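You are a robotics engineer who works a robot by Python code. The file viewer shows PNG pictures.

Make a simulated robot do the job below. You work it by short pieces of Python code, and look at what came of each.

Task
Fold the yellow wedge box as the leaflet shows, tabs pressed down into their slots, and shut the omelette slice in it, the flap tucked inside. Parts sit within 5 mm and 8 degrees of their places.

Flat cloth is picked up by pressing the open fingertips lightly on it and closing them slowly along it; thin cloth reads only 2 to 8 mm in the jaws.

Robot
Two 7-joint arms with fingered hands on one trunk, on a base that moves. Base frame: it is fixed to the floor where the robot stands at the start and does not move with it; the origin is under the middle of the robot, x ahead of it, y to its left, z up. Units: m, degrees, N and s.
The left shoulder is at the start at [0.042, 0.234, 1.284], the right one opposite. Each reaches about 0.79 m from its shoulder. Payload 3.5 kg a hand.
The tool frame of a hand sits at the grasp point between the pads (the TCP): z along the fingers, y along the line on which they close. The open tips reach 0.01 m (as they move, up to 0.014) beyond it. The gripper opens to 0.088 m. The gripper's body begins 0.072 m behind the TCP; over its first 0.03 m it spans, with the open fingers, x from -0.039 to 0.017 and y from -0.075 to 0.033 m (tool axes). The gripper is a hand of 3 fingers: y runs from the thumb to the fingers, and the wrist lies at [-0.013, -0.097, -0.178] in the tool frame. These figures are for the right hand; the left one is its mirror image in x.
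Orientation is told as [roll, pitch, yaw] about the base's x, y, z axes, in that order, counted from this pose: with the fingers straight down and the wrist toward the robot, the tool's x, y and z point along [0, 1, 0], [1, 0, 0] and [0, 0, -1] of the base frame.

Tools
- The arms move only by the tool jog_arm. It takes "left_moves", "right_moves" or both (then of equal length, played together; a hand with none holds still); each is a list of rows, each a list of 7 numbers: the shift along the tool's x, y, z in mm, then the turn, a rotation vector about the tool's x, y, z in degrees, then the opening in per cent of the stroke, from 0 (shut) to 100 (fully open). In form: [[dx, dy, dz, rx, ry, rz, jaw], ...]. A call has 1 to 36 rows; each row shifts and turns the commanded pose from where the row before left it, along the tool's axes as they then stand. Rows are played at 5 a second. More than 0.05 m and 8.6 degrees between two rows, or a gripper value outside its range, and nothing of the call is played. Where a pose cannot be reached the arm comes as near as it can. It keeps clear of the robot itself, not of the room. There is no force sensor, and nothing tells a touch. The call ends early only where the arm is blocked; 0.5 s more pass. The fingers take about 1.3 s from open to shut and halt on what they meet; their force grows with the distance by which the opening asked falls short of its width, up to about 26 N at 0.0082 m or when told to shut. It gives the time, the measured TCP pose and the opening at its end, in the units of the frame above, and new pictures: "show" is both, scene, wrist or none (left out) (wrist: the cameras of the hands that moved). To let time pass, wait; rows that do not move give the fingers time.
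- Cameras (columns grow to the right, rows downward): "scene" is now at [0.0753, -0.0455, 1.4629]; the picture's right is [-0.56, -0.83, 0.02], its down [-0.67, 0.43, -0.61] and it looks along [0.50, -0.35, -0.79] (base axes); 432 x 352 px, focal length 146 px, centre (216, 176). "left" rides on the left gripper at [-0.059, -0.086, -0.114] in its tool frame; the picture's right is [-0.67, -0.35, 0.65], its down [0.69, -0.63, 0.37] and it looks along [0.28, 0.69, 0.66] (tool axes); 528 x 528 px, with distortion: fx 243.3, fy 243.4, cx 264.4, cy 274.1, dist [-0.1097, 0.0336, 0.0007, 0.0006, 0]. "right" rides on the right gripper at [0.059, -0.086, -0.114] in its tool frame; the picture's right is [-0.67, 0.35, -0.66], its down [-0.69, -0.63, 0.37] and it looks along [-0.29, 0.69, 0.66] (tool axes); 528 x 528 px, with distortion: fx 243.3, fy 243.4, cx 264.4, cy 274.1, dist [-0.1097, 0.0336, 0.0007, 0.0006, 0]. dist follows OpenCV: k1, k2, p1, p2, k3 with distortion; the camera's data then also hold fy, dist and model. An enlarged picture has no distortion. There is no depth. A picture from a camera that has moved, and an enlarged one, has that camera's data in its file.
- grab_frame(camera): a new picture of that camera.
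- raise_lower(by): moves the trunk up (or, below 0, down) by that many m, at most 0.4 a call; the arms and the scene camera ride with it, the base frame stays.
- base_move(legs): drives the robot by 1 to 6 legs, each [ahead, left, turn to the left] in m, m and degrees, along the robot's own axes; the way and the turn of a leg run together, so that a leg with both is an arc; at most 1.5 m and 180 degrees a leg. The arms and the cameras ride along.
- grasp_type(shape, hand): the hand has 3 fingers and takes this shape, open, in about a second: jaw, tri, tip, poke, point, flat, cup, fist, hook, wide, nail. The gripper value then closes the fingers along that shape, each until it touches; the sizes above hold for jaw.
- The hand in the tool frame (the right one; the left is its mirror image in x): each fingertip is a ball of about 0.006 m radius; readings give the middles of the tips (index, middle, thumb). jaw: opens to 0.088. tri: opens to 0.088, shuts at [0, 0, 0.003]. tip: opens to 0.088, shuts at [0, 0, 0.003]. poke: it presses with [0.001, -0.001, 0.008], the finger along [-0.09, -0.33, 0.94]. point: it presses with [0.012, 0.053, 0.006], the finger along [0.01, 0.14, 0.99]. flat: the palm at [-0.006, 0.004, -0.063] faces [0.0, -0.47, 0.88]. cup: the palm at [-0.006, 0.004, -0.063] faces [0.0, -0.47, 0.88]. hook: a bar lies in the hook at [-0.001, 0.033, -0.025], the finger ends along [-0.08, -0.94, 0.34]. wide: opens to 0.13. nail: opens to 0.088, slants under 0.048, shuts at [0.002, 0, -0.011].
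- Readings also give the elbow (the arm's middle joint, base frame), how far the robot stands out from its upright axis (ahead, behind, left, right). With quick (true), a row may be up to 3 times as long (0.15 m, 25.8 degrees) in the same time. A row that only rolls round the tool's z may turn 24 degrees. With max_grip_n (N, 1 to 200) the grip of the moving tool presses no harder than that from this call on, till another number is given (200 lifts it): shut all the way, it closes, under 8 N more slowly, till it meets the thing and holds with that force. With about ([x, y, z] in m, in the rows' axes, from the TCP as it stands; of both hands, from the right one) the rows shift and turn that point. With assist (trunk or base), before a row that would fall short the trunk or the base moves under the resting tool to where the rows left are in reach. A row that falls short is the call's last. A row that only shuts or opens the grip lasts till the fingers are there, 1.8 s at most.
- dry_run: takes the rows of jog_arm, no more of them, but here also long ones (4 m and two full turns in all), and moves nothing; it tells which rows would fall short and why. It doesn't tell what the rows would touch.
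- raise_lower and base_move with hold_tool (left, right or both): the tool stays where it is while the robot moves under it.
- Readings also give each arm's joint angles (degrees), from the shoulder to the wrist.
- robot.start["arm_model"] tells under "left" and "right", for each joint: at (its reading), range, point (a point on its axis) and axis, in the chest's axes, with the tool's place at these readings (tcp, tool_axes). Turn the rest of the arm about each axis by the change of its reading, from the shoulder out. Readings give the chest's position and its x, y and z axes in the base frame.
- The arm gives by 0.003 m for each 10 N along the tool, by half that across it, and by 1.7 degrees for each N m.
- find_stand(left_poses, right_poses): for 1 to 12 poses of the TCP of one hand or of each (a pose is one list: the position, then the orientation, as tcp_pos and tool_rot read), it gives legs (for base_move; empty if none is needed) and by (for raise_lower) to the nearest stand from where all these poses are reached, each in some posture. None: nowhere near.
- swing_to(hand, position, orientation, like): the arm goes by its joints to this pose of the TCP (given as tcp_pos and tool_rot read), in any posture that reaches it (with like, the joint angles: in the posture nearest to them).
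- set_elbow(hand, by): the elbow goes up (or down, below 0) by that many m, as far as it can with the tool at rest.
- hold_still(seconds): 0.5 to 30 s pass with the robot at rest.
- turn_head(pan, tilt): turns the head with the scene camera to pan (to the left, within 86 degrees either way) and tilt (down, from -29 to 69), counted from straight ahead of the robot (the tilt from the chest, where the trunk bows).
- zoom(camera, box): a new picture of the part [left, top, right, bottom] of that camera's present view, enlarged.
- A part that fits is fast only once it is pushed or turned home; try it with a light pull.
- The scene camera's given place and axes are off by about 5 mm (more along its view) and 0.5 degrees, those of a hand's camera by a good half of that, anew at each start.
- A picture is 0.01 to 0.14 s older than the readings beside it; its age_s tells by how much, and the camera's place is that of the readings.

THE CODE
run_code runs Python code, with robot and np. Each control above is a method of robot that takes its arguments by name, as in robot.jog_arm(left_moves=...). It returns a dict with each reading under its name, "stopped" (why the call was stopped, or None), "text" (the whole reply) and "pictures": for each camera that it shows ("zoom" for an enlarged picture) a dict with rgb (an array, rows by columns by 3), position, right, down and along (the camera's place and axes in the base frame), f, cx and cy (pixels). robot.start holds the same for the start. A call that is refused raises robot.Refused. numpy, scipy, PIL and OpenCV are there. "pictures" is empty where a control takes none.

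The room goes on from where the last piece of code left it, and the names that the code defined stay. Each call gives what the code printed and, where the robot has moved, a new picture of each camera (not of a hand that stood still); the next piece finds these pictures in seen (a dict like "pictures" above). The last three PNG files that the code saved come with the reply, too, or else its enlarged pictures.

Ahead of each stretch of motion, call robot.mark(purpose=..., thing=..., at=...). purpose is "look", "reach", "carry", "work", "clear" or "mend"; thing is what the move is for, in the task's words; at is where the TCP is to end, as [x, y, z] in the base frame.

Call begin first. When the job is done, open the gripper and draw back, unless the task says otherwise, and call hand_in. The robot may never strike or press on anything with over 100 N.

Request:
begin()

```text
The code runs in /workdir/runs/start0.
time: 0.0
left_tcp_pos: [0.4709, -0.0131, 1.1249]
left_tool_rot: [0.1, 0.0, 0.0]
left_opening: 0.0876
left_shape: jaw
left_fingertips: [[-0.0054, 0.0492, 0.0017], [0.0079, 0.0506, 0.0031], [-0.0001, -0.0503, 0.0008]]
left_joint angles: [99.9, 35.7, -82.6, 104.4, 92.5, -97.2, 123.5]
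left_elbow: [0.3357, 0.2845, 1.3454]
right_tcp_pos: [0.102, -0.4844, 1.0791]
right_tool_rot: [0.1, -0.1, 0.1]
right_opening: 0.0874
right_shape: jaw
right_fingertips: [[0.0047, 0.0496, 0.0022], [-0.0088, 0.0499, 0.0037], [0.0001, -0.05, 0.0017]]
right_joint angles: [-49.1, 28.1, 74.2, 139.5, -123.8, 104.9, 128.2]
right_elbow: [-0.2157, -0.3768, 1.1164]
trunk travel left (down, up): [-0.338, 0.117]
robot x, y, heading: [0.0012, -0.003, -0.2]
stands out: [0.535, 0.286, 0.336, 0.555]
chest position: [-0.0182, -0.0022, 1.2628]
chest axes: [[0.9993, 0.0, -0.0384], [0.0, 1.0, 0.0012], [0.0384, -0.0012, 0.9993]]
head pan, tilt: [-33.8, 50.7]
at 0 s; pictures: scene, right, left
```

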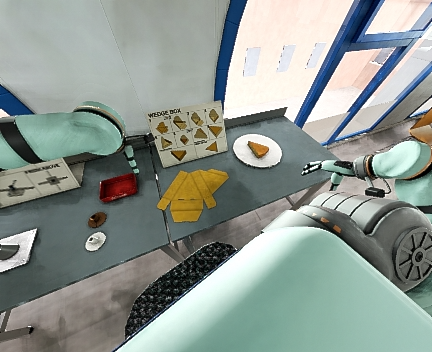

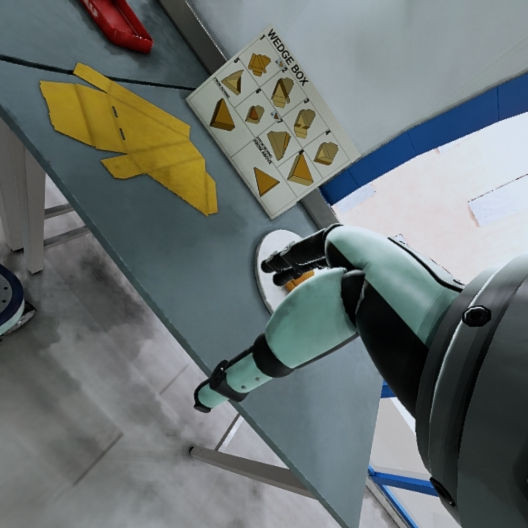

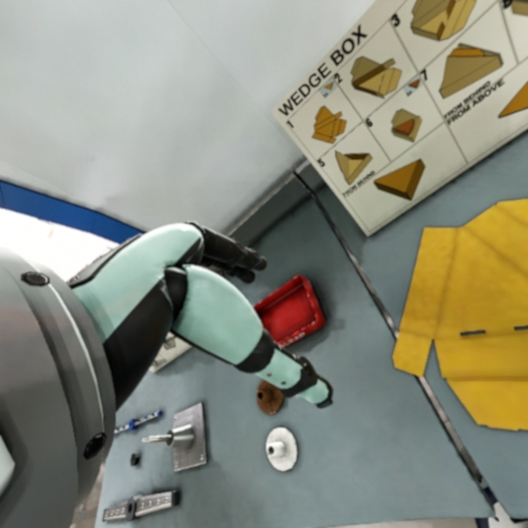

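```python
import numpy as np, cv2
from PIL import Image
def save(p,name,scale=1):
    im=p['rgb'] if isinstance(p,dict) else p
    im=Image.fromarray(np.asarray(im).astype(np.uint8))
    if scale!=1: im=im.resize((int(im.width*scale),int(im.height*scale)),Image.LANCZOS)
    im.save(name)
print(robot.start.keys())
print({k:v for k,v in robot.start['pictures']['scene'].items() if k!='rgb'})
print(robot.start['arm_model'])
z1=robot.zoom(camera='scene',box=[140,92,235,175])
z2=robot.zoom(camera='right',box=[180,15,370,225])
z3=robot.zoom(camera='left',box=[265,0,528,240])
print(z1['text'])
for i,z in enumerate([z1,z2,z3]):
    p=z['pictures']['zoom']; print(p['rgb'].shape); save(p,f'z{i}.png',2)
```

```text
dict_keys(['stopped', 'text', 'time', 'left_tcp_pos', 'left_tool_rot', 'left_opening', 'left_shape', 'left_fingertips', 'left_joint angles', 'left_elbow', 'right_tcp_pos', 'right_tool_rot', 'right_opening', 'right_shape', 'right_fingertips', 'right_joint angles', 'right_elbow', 'trunk travel left (down, up)', 'robot x, y, heading', 'stands out', 'chest position', 'chest axes', 'head pan, tilt', 'pictures', 'arm_model'])
{'position': array([ 0.0753, -0.0455,  1.4629]), 'right': array([-0.5556, -0.8312,  0.0203]), 'down': array([-0.6674,  0.4313, -0.6071]), 'along': array([ 0.4959, -0.3509, -0.7943]), 'f': 145.7, 'cx': 216.0, 'cy': 176.0, 'age_s': 0.137}
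{'left': {'at': [99.92, 35.68, -82.59, 104.41, 92.51, -97.19, 123.5], 'range': [[-66.0, 170.0], [-23.0, 147.0], [-147.0, 147.0], [2.0, 144.0], [-164.0, 164.0], [-164.0, 164.0], [-172.0, 172.0]], 'point': [[0.0392, 0.1746, 0.0009], [0.0588, 0.2351, 0.0232], [0.1432, 0.2581, 0.0458], [0.3483, 0.2844, 0.0955], [0.3808, 0.1945, 0.0869], [0.3897, 0.0029, 0.0553], [0.4245, 0.0029, 0.0127]], 'axis': [[0.0001, -0.9557, -0.2943], [-0.1729, -0.2899, 0.9413], [-0.934, -0.255, -0.2501], [0.2118, 0.1686, -0.9627], [-0.0461, 0.9856, 0.1625], [-0.8756, 0.4779, -0.0696], [-0.6321, 0.0013, 0.7749]], 'slides': [False, False, False, False, False, False, False], 'tcp': [0.4934, -0.01, -0.1186], 'tool_axes': [[0.0001, 1.0, -0.0015], [0.9993, -0.0001, 0.0385], [0.0385, -0.0015, -0.9993]]}, 'right': {'at': [-49.06, 28.12, 74.2, 139.47, -123.76, 104.88, 128.22], 'range': [[-66.0, 170.0], [-23.0, 147.0], [-147.0, 147.0], [2.0, 144.0], [-164.0, 164.0], [-164.0, 164.0], [-172.0, 172.0]], 'point': [[0.0392, -0.1714, 0.0014], [0.0241, -0.2368, 0.008], [-0.0429, -0.2704, -0.0425], [-0.19, -0.3756, -0.1545], [-0.1267, -0.4322, -0.11], [0.0228, -0.4945, -0.0024], [0.0576, -0.4945, -0.045]], 'axis': [[-0.0002, -0.955, 0.2967], [-0.6557, 0.2242, 0.721], [-0.7414, -0.372, -0.5586], [-0.592, -0.0296, 0.8054], [0.7689, -0.3203, 0.5534], [0.8434, 0.5357, 0.042], [0.6322, -0.0009, -0.7748]], 'slides': [False, False, False, False, False, False, False], 'tcp': [0.1265, -0.482, -0.1764], 'tool_axes': [[0.0001, 1.0, -0.0011], [0.9993, -0.0001, 0.0386], [0.0386, -0.0011, -0.9993]]}}
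4.24 times; it has an f, cx and cy of its own
(352, 432, 3)
(528, 528, 3)
(528, 528, 3)
at 0 s; pictures: z0.png, z1.png, z2.png
```

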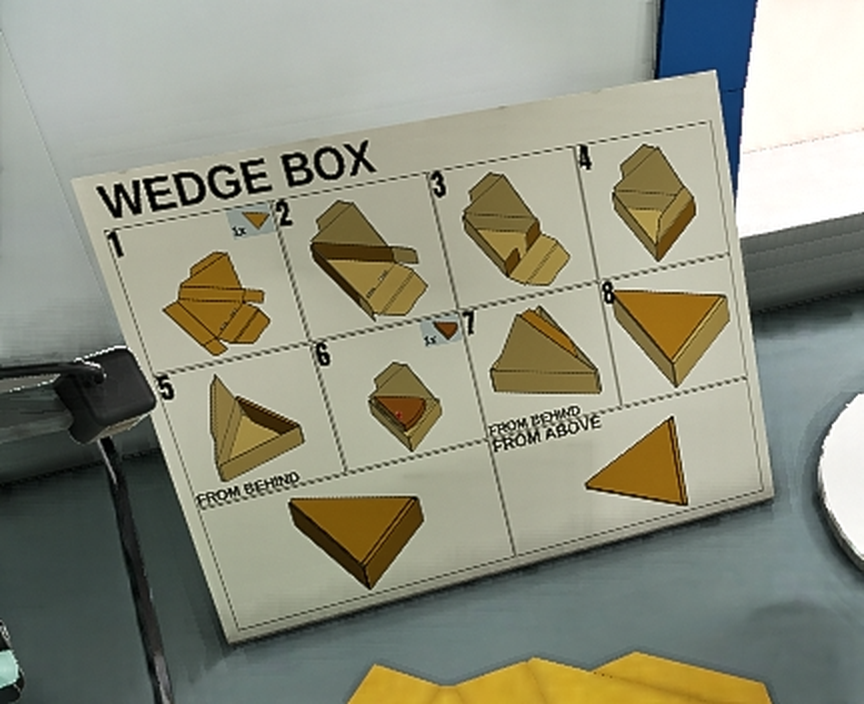

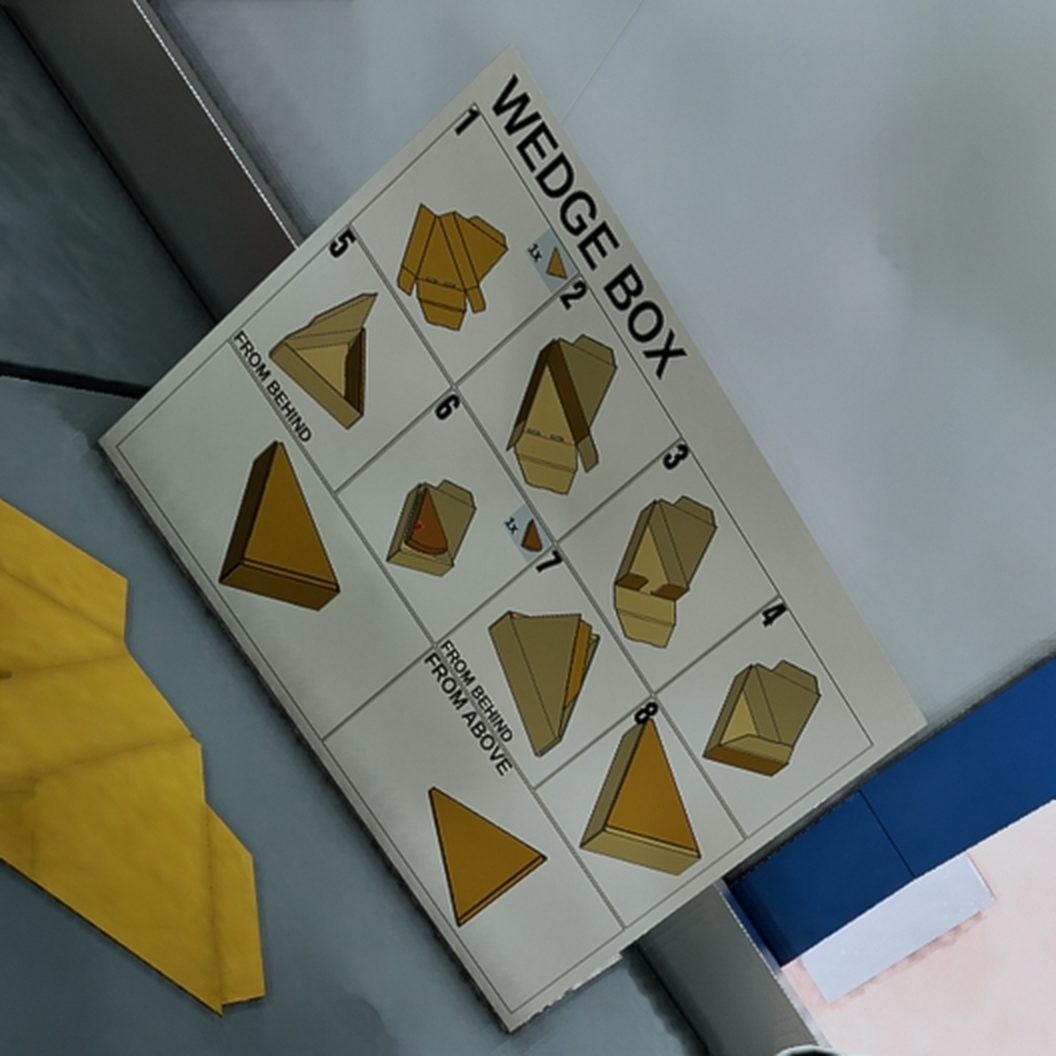

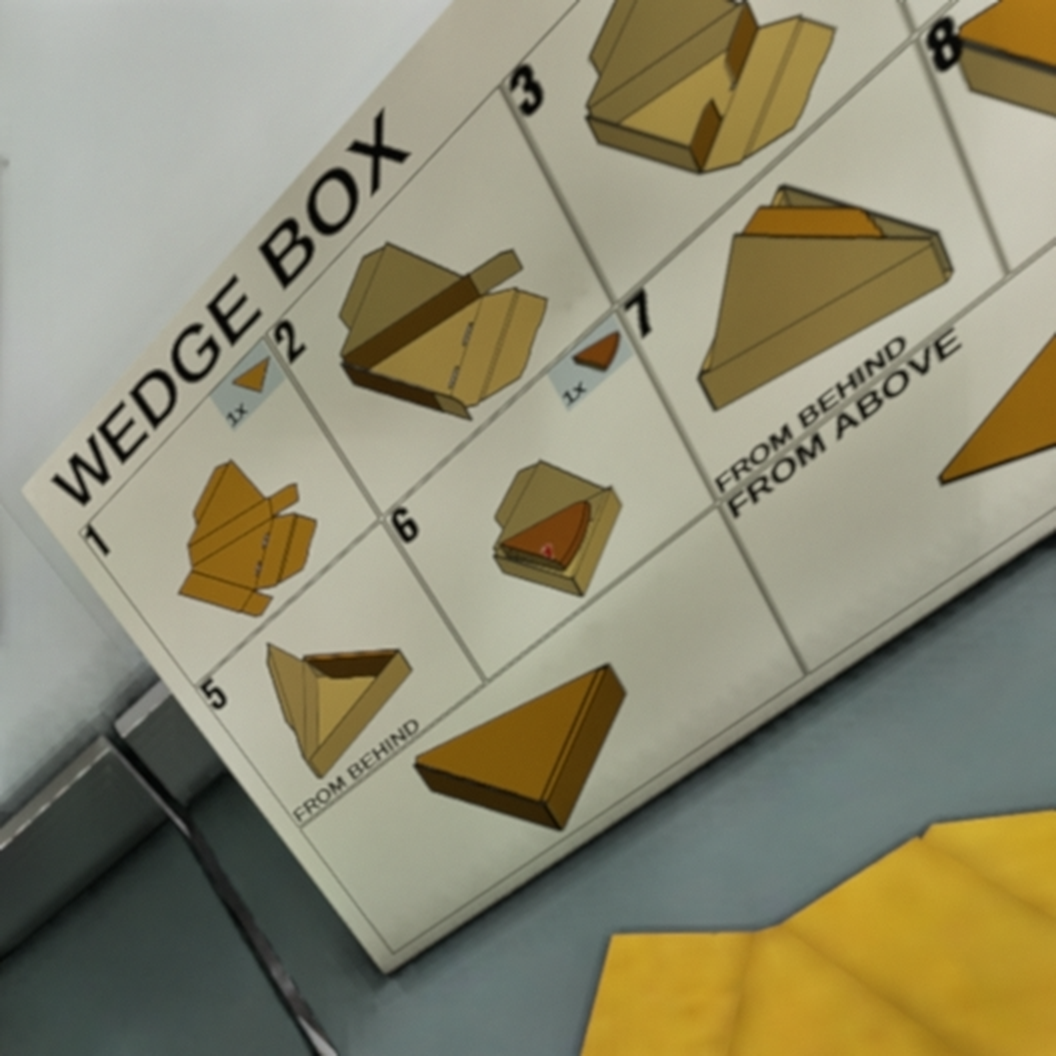

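```python
def Z(cam,box):
    return robot.zoom(camera=cam,box=box)['pictures']['zoom']
def rot(im,a):
    return np.array(Image.fromarray(im).rotate(a,Image.BICUBIC,expand=True))
a=Z('right',[200,40,288,128]); b=Z('right',[250,65,338,153]); c=Z('right',[262,110,350,198])
save(rot(a['rgb'],55),'z0.png',1.7);save(rot(b['rgb'],55),'z1.png',1.7);save(rot(c['rgb'],55),'z2.png',1.7)
```

```text
at 0 s; pictures: z0.png, z1.png, z2.png
```

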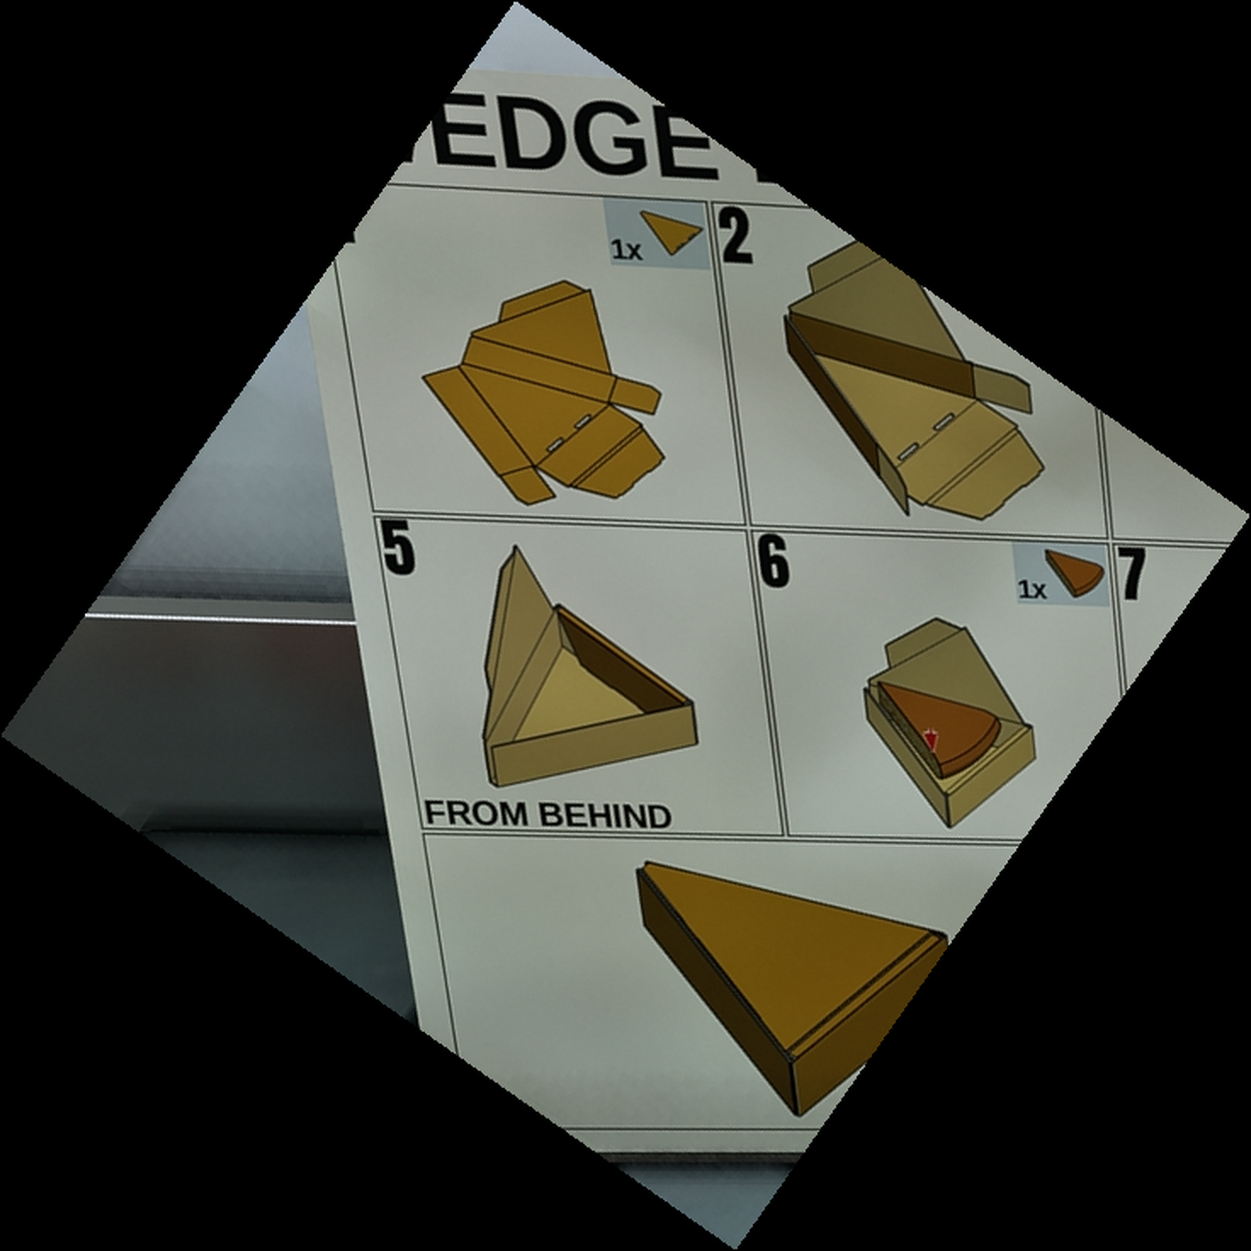

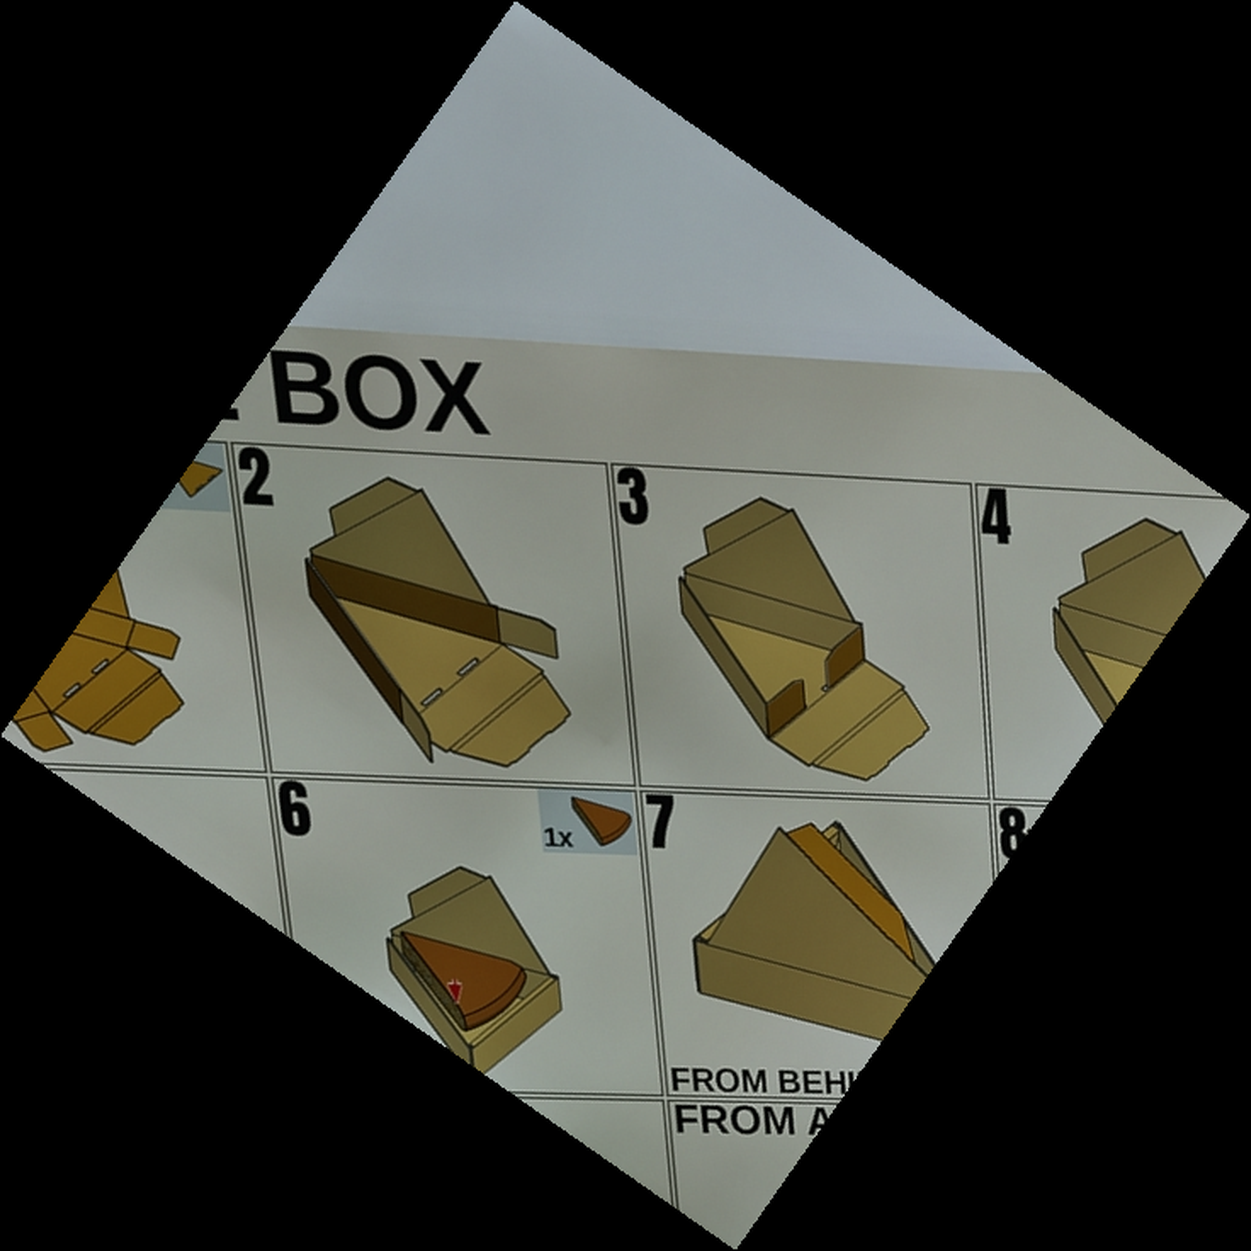

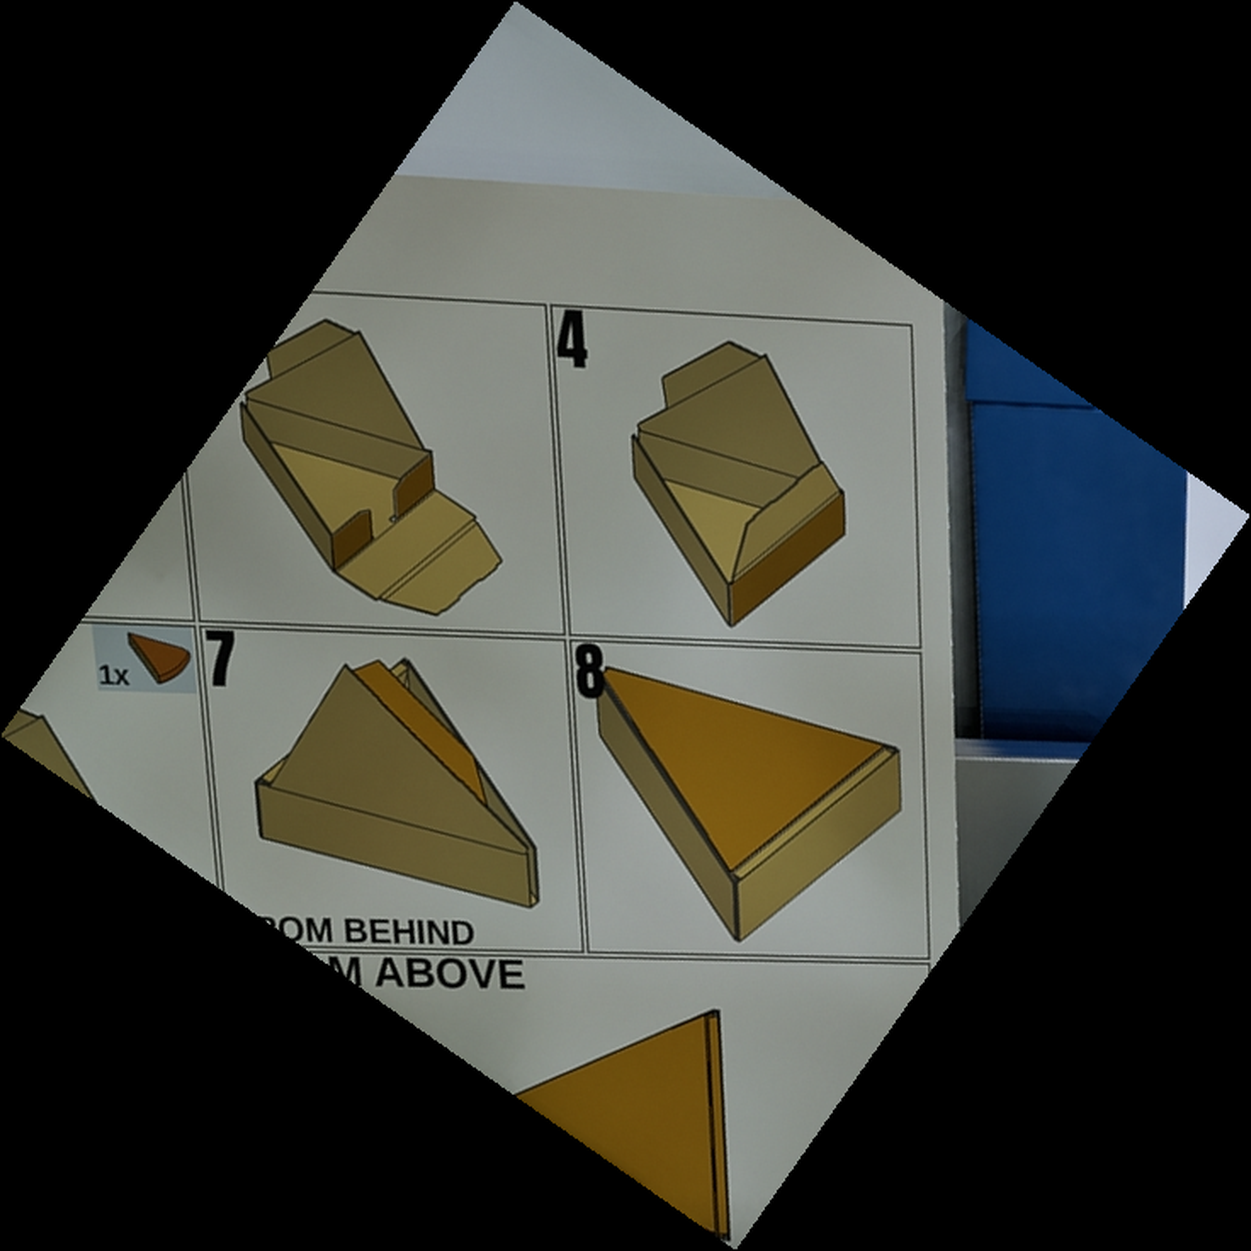

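```python
zs=Z('scene',[150,155,238,229]); zr=Z('right',[30,45,230,245]); zl=Z('left',[328,190,528,440])
save(zs,'z0.png',2.5);save(zr,'z1.png',2);save(zl,'z2.png',2)
for z in (zs,zr,zl): print({k:v for k,v in z.items() if k!='rgb'}, z['rgb'].shape)
```

```text
{'position': array([ 0.0753, -0.0455,  1.4629]), 'right': array([-0.5556, -0.8312,  0.0203]), 'down': array([-0.6674,  0.4313, -0.6071]), 'along': array([ 0.4959, -0.3509, -0.7943]), 'f': 693.3, 'cx': 320.6, 'cy': 99.9, 'age_s': 0.137} (352, 432, 3)
{'position': array([ 0.0163, -0.426 ,  1.1915]), 'right': array([ 0.3492, -0.6706,  0.6543]), 'down': array([-0.6296, -0.6852, -0.3662]), 'along': array([ 0.6939, -0.284 , -0.6615]), 'f': 574.8, 'cx': 609.5, 'cy': 596.2, 'age_s': 0.135} (528, 528, 3)
{'position': array([ 0.3855, -0.0721,  1.2389]), 'right': array([-0.3486, -0.6698, -0.6556]), 'down': array([-0.6291,  0.6857, -0.366 ]), 'along': array([ 0.6948,  0.2849, -0.6604]), 'f': 470.2, 'cx': -59.3, 'cy': 178.7, 'age_s': 0.114} (528, 528, 3)
at 0 s; pictures: z0.png, z1.png, z2.png
```

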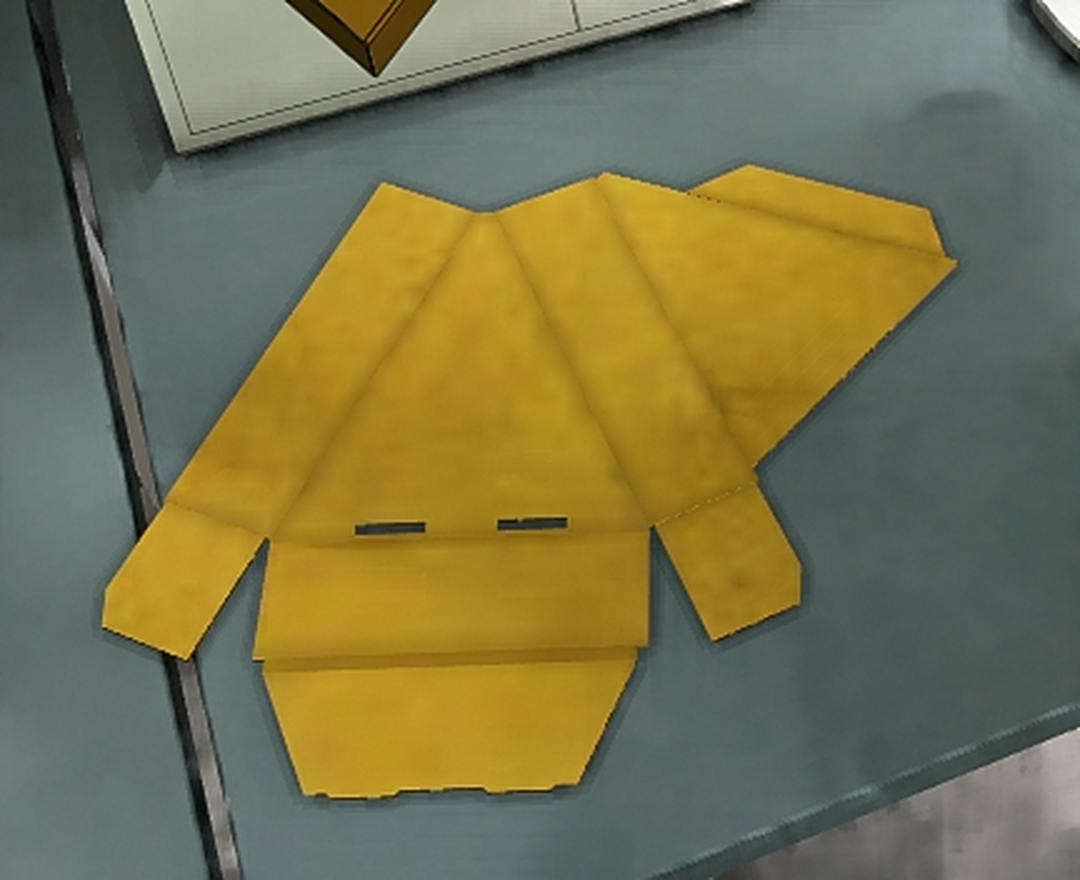

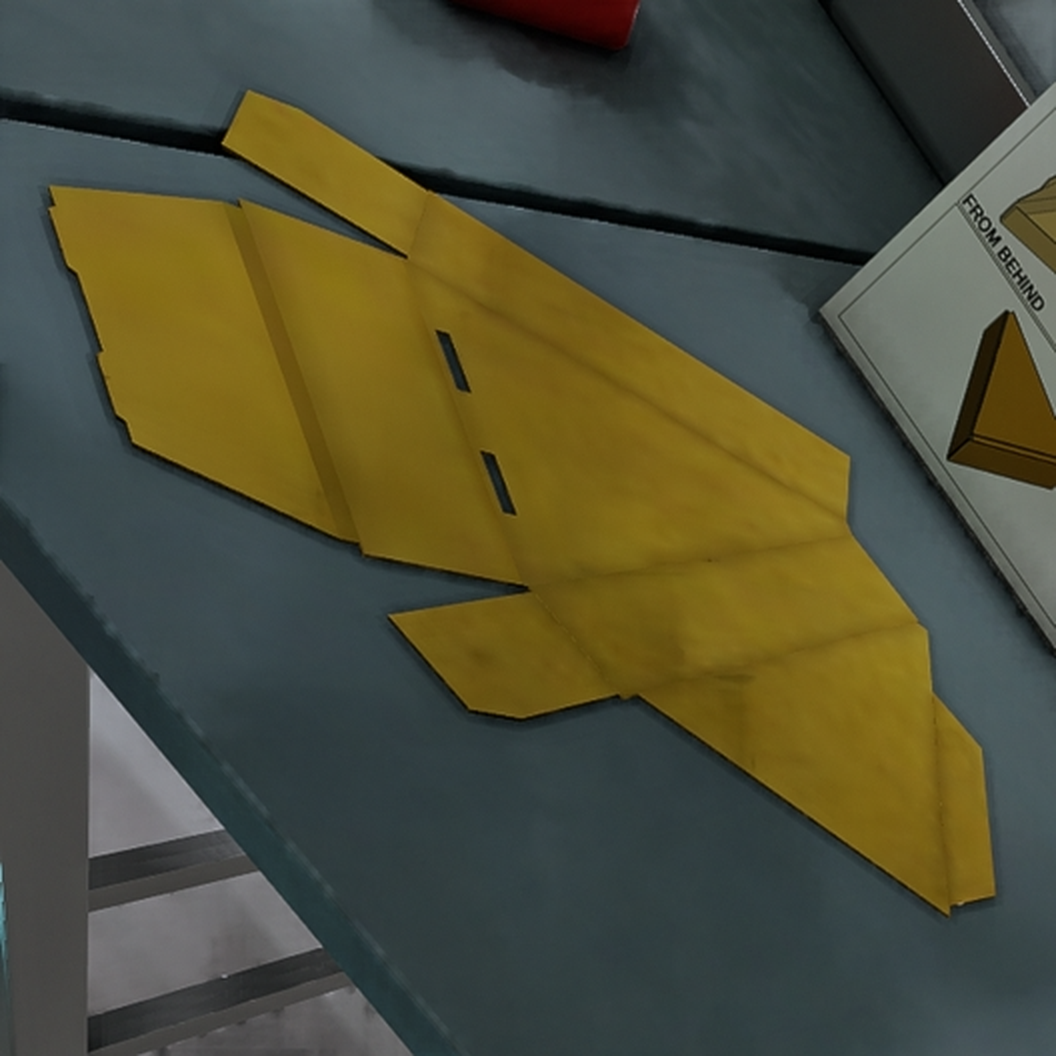

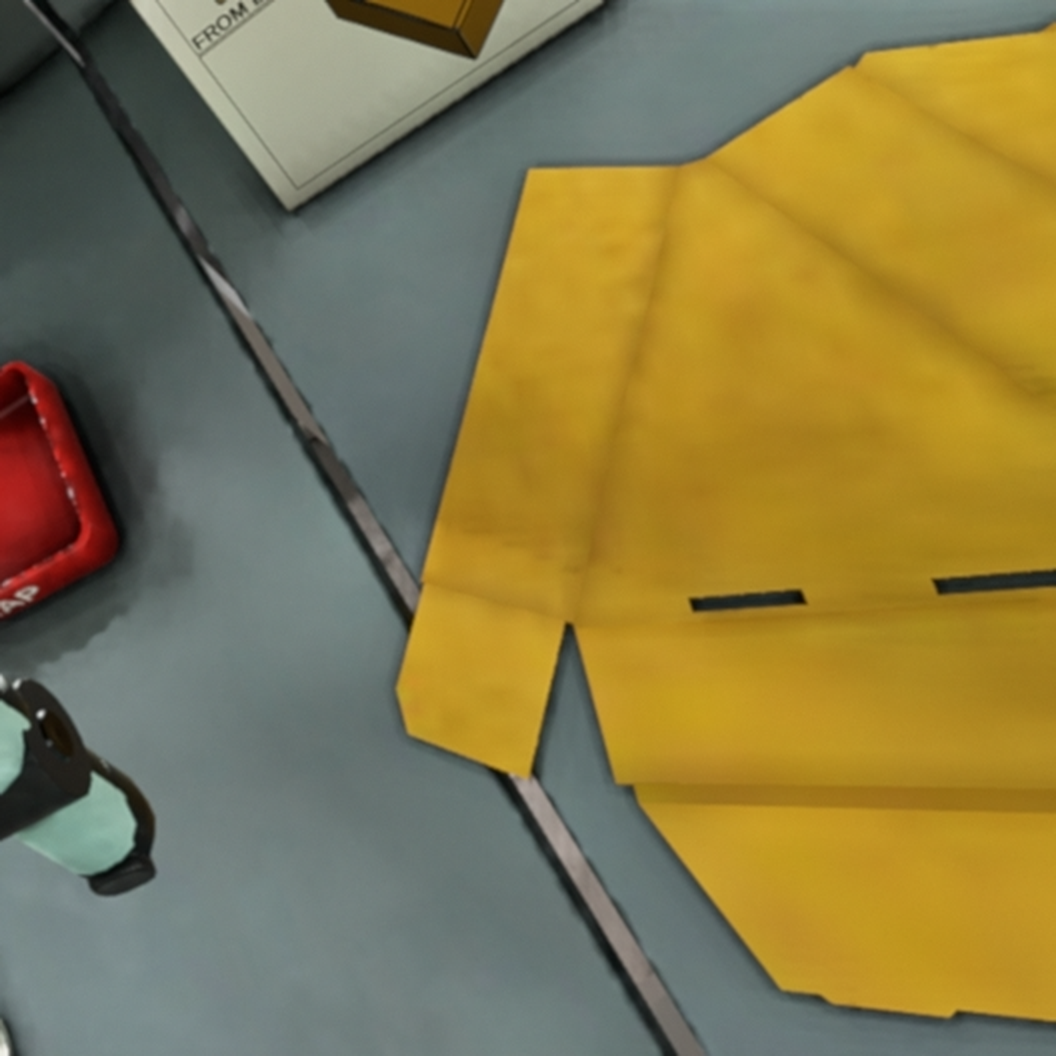

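```python
def ray(p,uv,s=1):
    u=(uv[0]+0.5)/s-0.5; v=(uv[1]+0.5)/s-0.5
    if 'dist' in p and p['dist'] is not None:
        K=np.array([[p['f'],0,p['cx']],[0,p.get('fy',p['f']),p['cy']],[0,0,1]])
        x,y=cv2.undistortPoints(np.array([[[u,v]]],float),K,np.array(p['dist'],float)).ravel()
    else:
        x=(u-p['cx'])/p['f']; y=(v-p['cy'])/p['f']
    d=np.array(p['along'])+x*np.array(p['right'])+y*np.array(p['down'])
    return np.array(p['position']),d/np.linalg.norm(d)
def tri(rays):
    A=np.zeros((3,3));b=np.zeros(3)
    for o,d in rays:
        M=np.eye(3)-np.outer(d,d);A+=M;b+=M@o
    x=np.linalg.solve(A,b)
    return x,[round(1000*np.linalg.norm(np.cross(x-o,d)),1) for o,d in rays]
def onz(p,uv,z,s=1):
    o,d=ray(p,uv,s); return o+d*(z-o[2])/d[2]
def proj(p,X,s=1):
    X=np.atleast_2d(X)-np.array(p['position'])
    x=X@p['right']/(X@p['along']); y=X@p['down']/(X@p['along'])
    if 'dist' in p and p['dist'] is not None:
        k1,k2,p1,p2,k3=p['dist']; r2=x*x+y*y; k=1+k1*r2+k2*r2**2+k3*r2**3
        x,y=x*k+2*p1*x*y+p2*(r2+2*x*x), y*k+p1*(r2+2*y*y)+2*p2*x*y
    u=x*p['f']+p['cx']; v=y*p.get('fy',p['f'])+p['cy']
    return np.stack([(u+.5)*s-.5,(v+.5)*s-.5],1)
np.set_printoptions(precision=4,suppress=True,linewidth=160)
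pts={
'Lw_far':((382,183),(850,457),(528,169)),
'apexL':((475,212),(847,520),(681,165)),
'apexR':((497,212),(853,535),(710,158)),
'Rw_far':((598,178),(918,623),(855,67)),
'Lw_near':((166,500),(432,191),(422,581)),
'baseL':((267,538),(407,257),(569,623)),
'baseR':((653,525),(529,588),None),
'Lear_in':((189,659),(223,146),(530,777)),
'Lear_out':((102,627),(248,90),(408,735)),
'Lear_ch':((105,592),(302,110),(397,690)),
'Rear_in':((714,641),(388,616),None),
'Rear_out':((800,603),(470,710),None),
'Rear_ch':((801,567),(522,717),None),
'Rw_near':((757,483),(620,695),None),
'lid_near':((755,468),(638,695),None),
'lid_corner':((958,261),(950,914),None),
'lid_apex':((606,172),(928,631),(864,52)),
'flap1':((688,192),(932,694),None),
'flap2':((748,164),(981,747),None),
'flap3':((930,209),(996,895),None),
'flap4':((945,255),(952,905),None),
'endL':((253,660),(240,200),(616,783)),
'endR':((648,646),(362,553),None),
'stripL':((263,672),(225,203),(640,803)),
'stripR':((635,660),(338,538),None),
'inL':((304,795),(50,186),(782,990)),
'inR':((580,784),(133,443),None),
'slot1a':((355,525),(449,331),(690,598)),
'slot1b':((425,533),(457,391),(806,603)),
'slot2a':((497,520),(494,452),(932,579)),
'slot2b':((567,527),(503,513),None),
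}
P0={}
for k,(a,b,c) in pts.items():
    rs=[ray(zs,a,2.5),ray(zr,b,2)]+([ray(zl,c,2)] if c else [])
    x,e=tri(rs); P0[k]=x
    print(k,x,e, tri(rs[1:])[0] if c else '')
```

```text
Lw_far [ 0.6334 -0.1958  0.7973] [np.float64(9.2), np.float64(4.5), np.float64(9.2)] [ 0.6272 -0.2005  0.8004]
apexL [ 0.5892 -0.2256  0.7998] [np.float64(10.0), np.float64(5.1), np.float64(9.4)] [ 0.5832 -0.2304  0.8023]
apexR [ 0.5837 -0.2337  0.7999] [np.float64(9.1), np.float64(4.9), np.float64(8.6)] [ 0.5783 -0.238   0.802 ]
Rw_far [ 0.5758 -0.2854  0.7995] [np.float64(9.1), np.float64(5.4), np.float64(8.4)] [ 0.5705 -0.2893  0.8011]
Lw_near [ 0.5227 -0.0396  0.7963] [np.float64(7.6), np.float64(3.5), np.float64(7.8)] [ 0.5178 -0.0447  0.7992]
baseL [ 0.4802 -0.0684  0.7975] [np.float64(8.2), np.float64(4.3), np.float64(7.8)] [ 0.4756 -0.0732  0.7993]
baseR [ 0.4022 -0.2027  0.7888] [np.float64(4.0), np.float64(4.0)] 
Lear_in [ 0.4469 -0.0198  0.7969] [np.float64(7.7), np.float64(4.2), np.float64(7.7)] [ 0.4426 -0.0246  0.7987]
Lear_out [0.4803 0.0049 0.796 ] [np.float64(7.3), np.float64(3.5), np.float64(7.2)] [ 0.4759 -0.0001  0.7982]
Lear_ch [ 0.4958 -0.0025  0.7955] [np.float64(7.7), np.float64(2.7), np.float64(7.8)] [ 0.491  -0.0084  0.7988]
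Rear_in [ 0.3414 -0.1962  0.7893] [np.float64(4.2), np.float64(4.2)] 
Rear_out [ 0.3369 -0.2362  0.7876] [np.float64(4.1), np.float64(4.1)] 
Rear_ch [ 0.3509 -0.2459  0.788 ] [np.float64(3.6), np.float64(3.6)] 
Rw_near [ 0.3968 -0.2529  0.7865] [np.float64(3.4), np.float64(3.4)] 
lid_near [ 0.4035 -0.2561  0.7871] [np.float64(3.4), np.float64(3.4)] 
lid_corner [ 0.4507 -0.405   0.7821] [np.float64(2.6), np.float64(2.6)] 
lid_apex [ 0.5778 -0.2911  0.7994] [np.float64(9.1), np.float64(5.4), np.float64(8.7)] [ 0.5726 -0.2952  0.8012]
flap1 [ 0.5594 -0.3159  0.7831] [np.float64(2.6), np.float64(2.6)] 
flap2 [ 0.5589 -0.3516  0.7832] [np.float64(2.2), np.float64(2.2)] 
flap3 [ 0.485  -0.4131  0.7821] [np.float64(2.4), np.float64(2.4)] 
flap4 [ 0.4579 -0.4025  0.7808] [np.float64(2.7), np.float64(2.7)] 
endL [ 0.4324 -0.0411  0.7969] [np.float64(7.6), np.float64(3.9), np.float64(7.2)] [ 0.4284 -0.0457  0.7984]
endR [ 0.3547 -0.1722  0.789 ] [np.float64(4.1), np.float64(4.1)] 
stripL [ 0.4247 -0.0426  0.7977] [np.float64(7.9), np.float64(3.8), np.float64(7.2)] [ 0.4205 -0.0472  0.7991]
stripR [ 0.3523 -0.1646  0.7886] [np.float64(4.2), np.float64(4.2)] 
inL [ 0.369  -0.0353  0.7982] [np.float64(7.5), np.float64(3.9), np.float64(6.8)] [ 0.3654 -0.0396  0.7993]
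inR [ 0.3184 -0.1201  0.7913] [np.float64(3.9), np.float64(3.9)] 
slot1a [ 0.4649 -0.1026  0.7995] [np.float64(8.4), np.float64(4.3), np.float64(8.1)] [ 0.4604 -0.1074  0.8014]
slot1b [ 0.4459 -0.1256  0.7976] [np.float64(8.3), np.float64(4.9), np.float64(7.9)] [ 0.4415 -0.13    0.7989]
slot2a [ 0.4334 -0.1538  0.8003] [np.float64(8.3), np.float64(4.8), np.float64(7.7)] [ 0.4292 -0.1582  0.8015]
slot2b [ 0.4225 -0.1713  0.788 ] [np.float64(3.7), np.float64(3.7)]
at 0 s; pictures: none, as the robot has not moved
```

```python
a=Z('right',[35,70,123,158]); b=Z('right',[90,110,178,198]); c=Z('right',[145,135,233,223])
save(a,'z0.png',2);save(b,'z1.png',2);save(c,'z2.png',2)
R6=[a,b,c]
```

```text
at 0 s; pictures: z0.png, z1.png, z2.png
```

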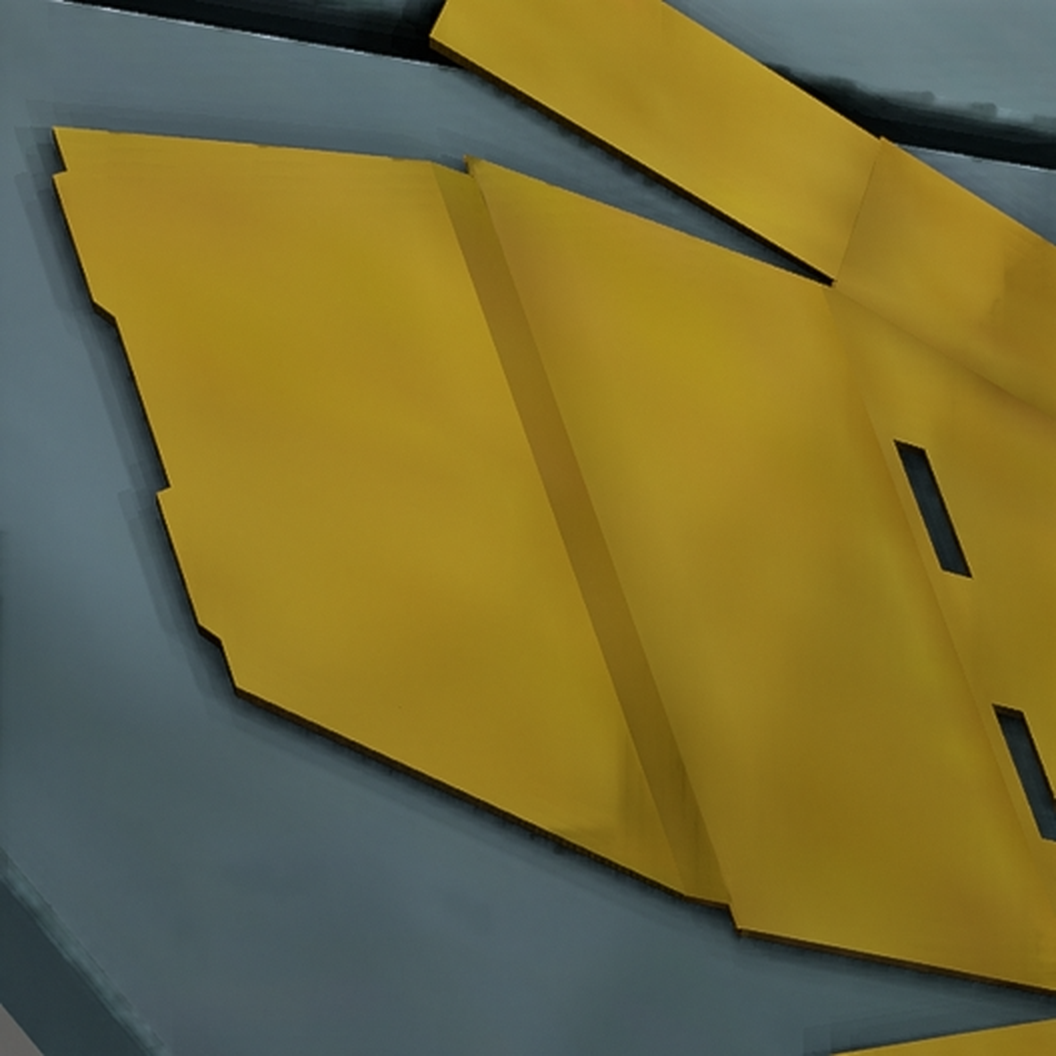

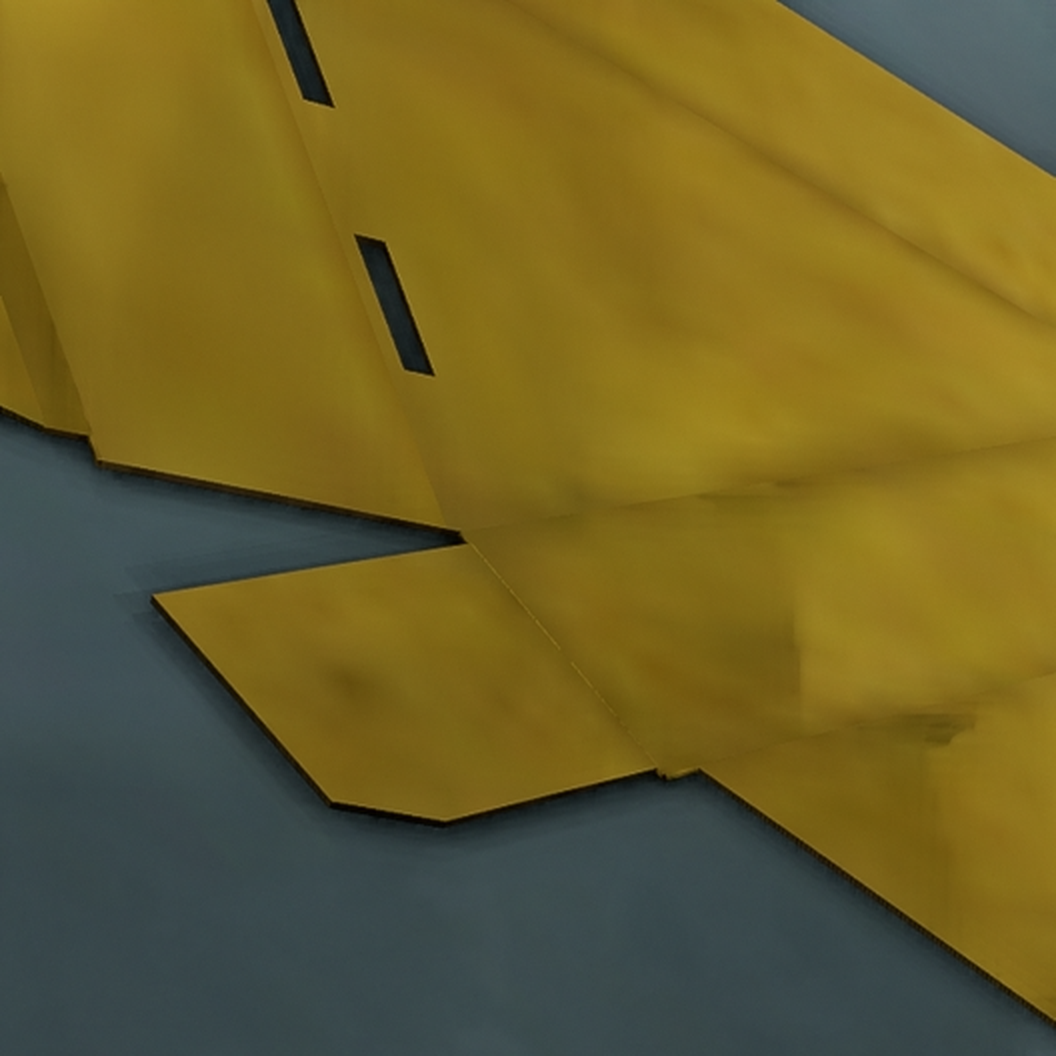

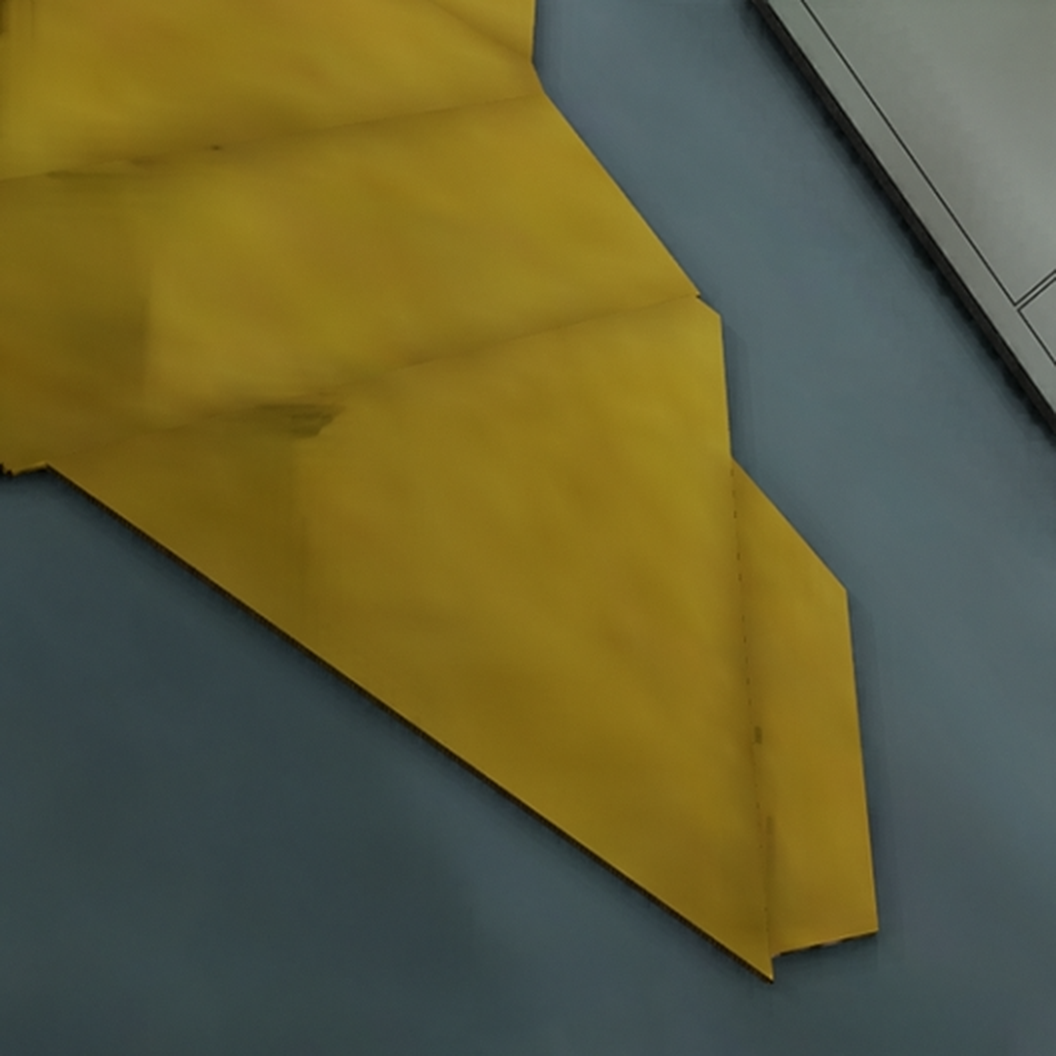

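```python
a=Z('scene',[225,125,297,184]); b=Z('scene',[295,140,395,220]); c=Z('scene',[70,95,170,185])
save(a,'z0.png',2.5);save(b,'z1.png',2.5);save(c,'z2.png',2.5)
S6=[a,b,c]
```

```text
at 0 s; pictures: z0.png, z1.png, z2.png
```

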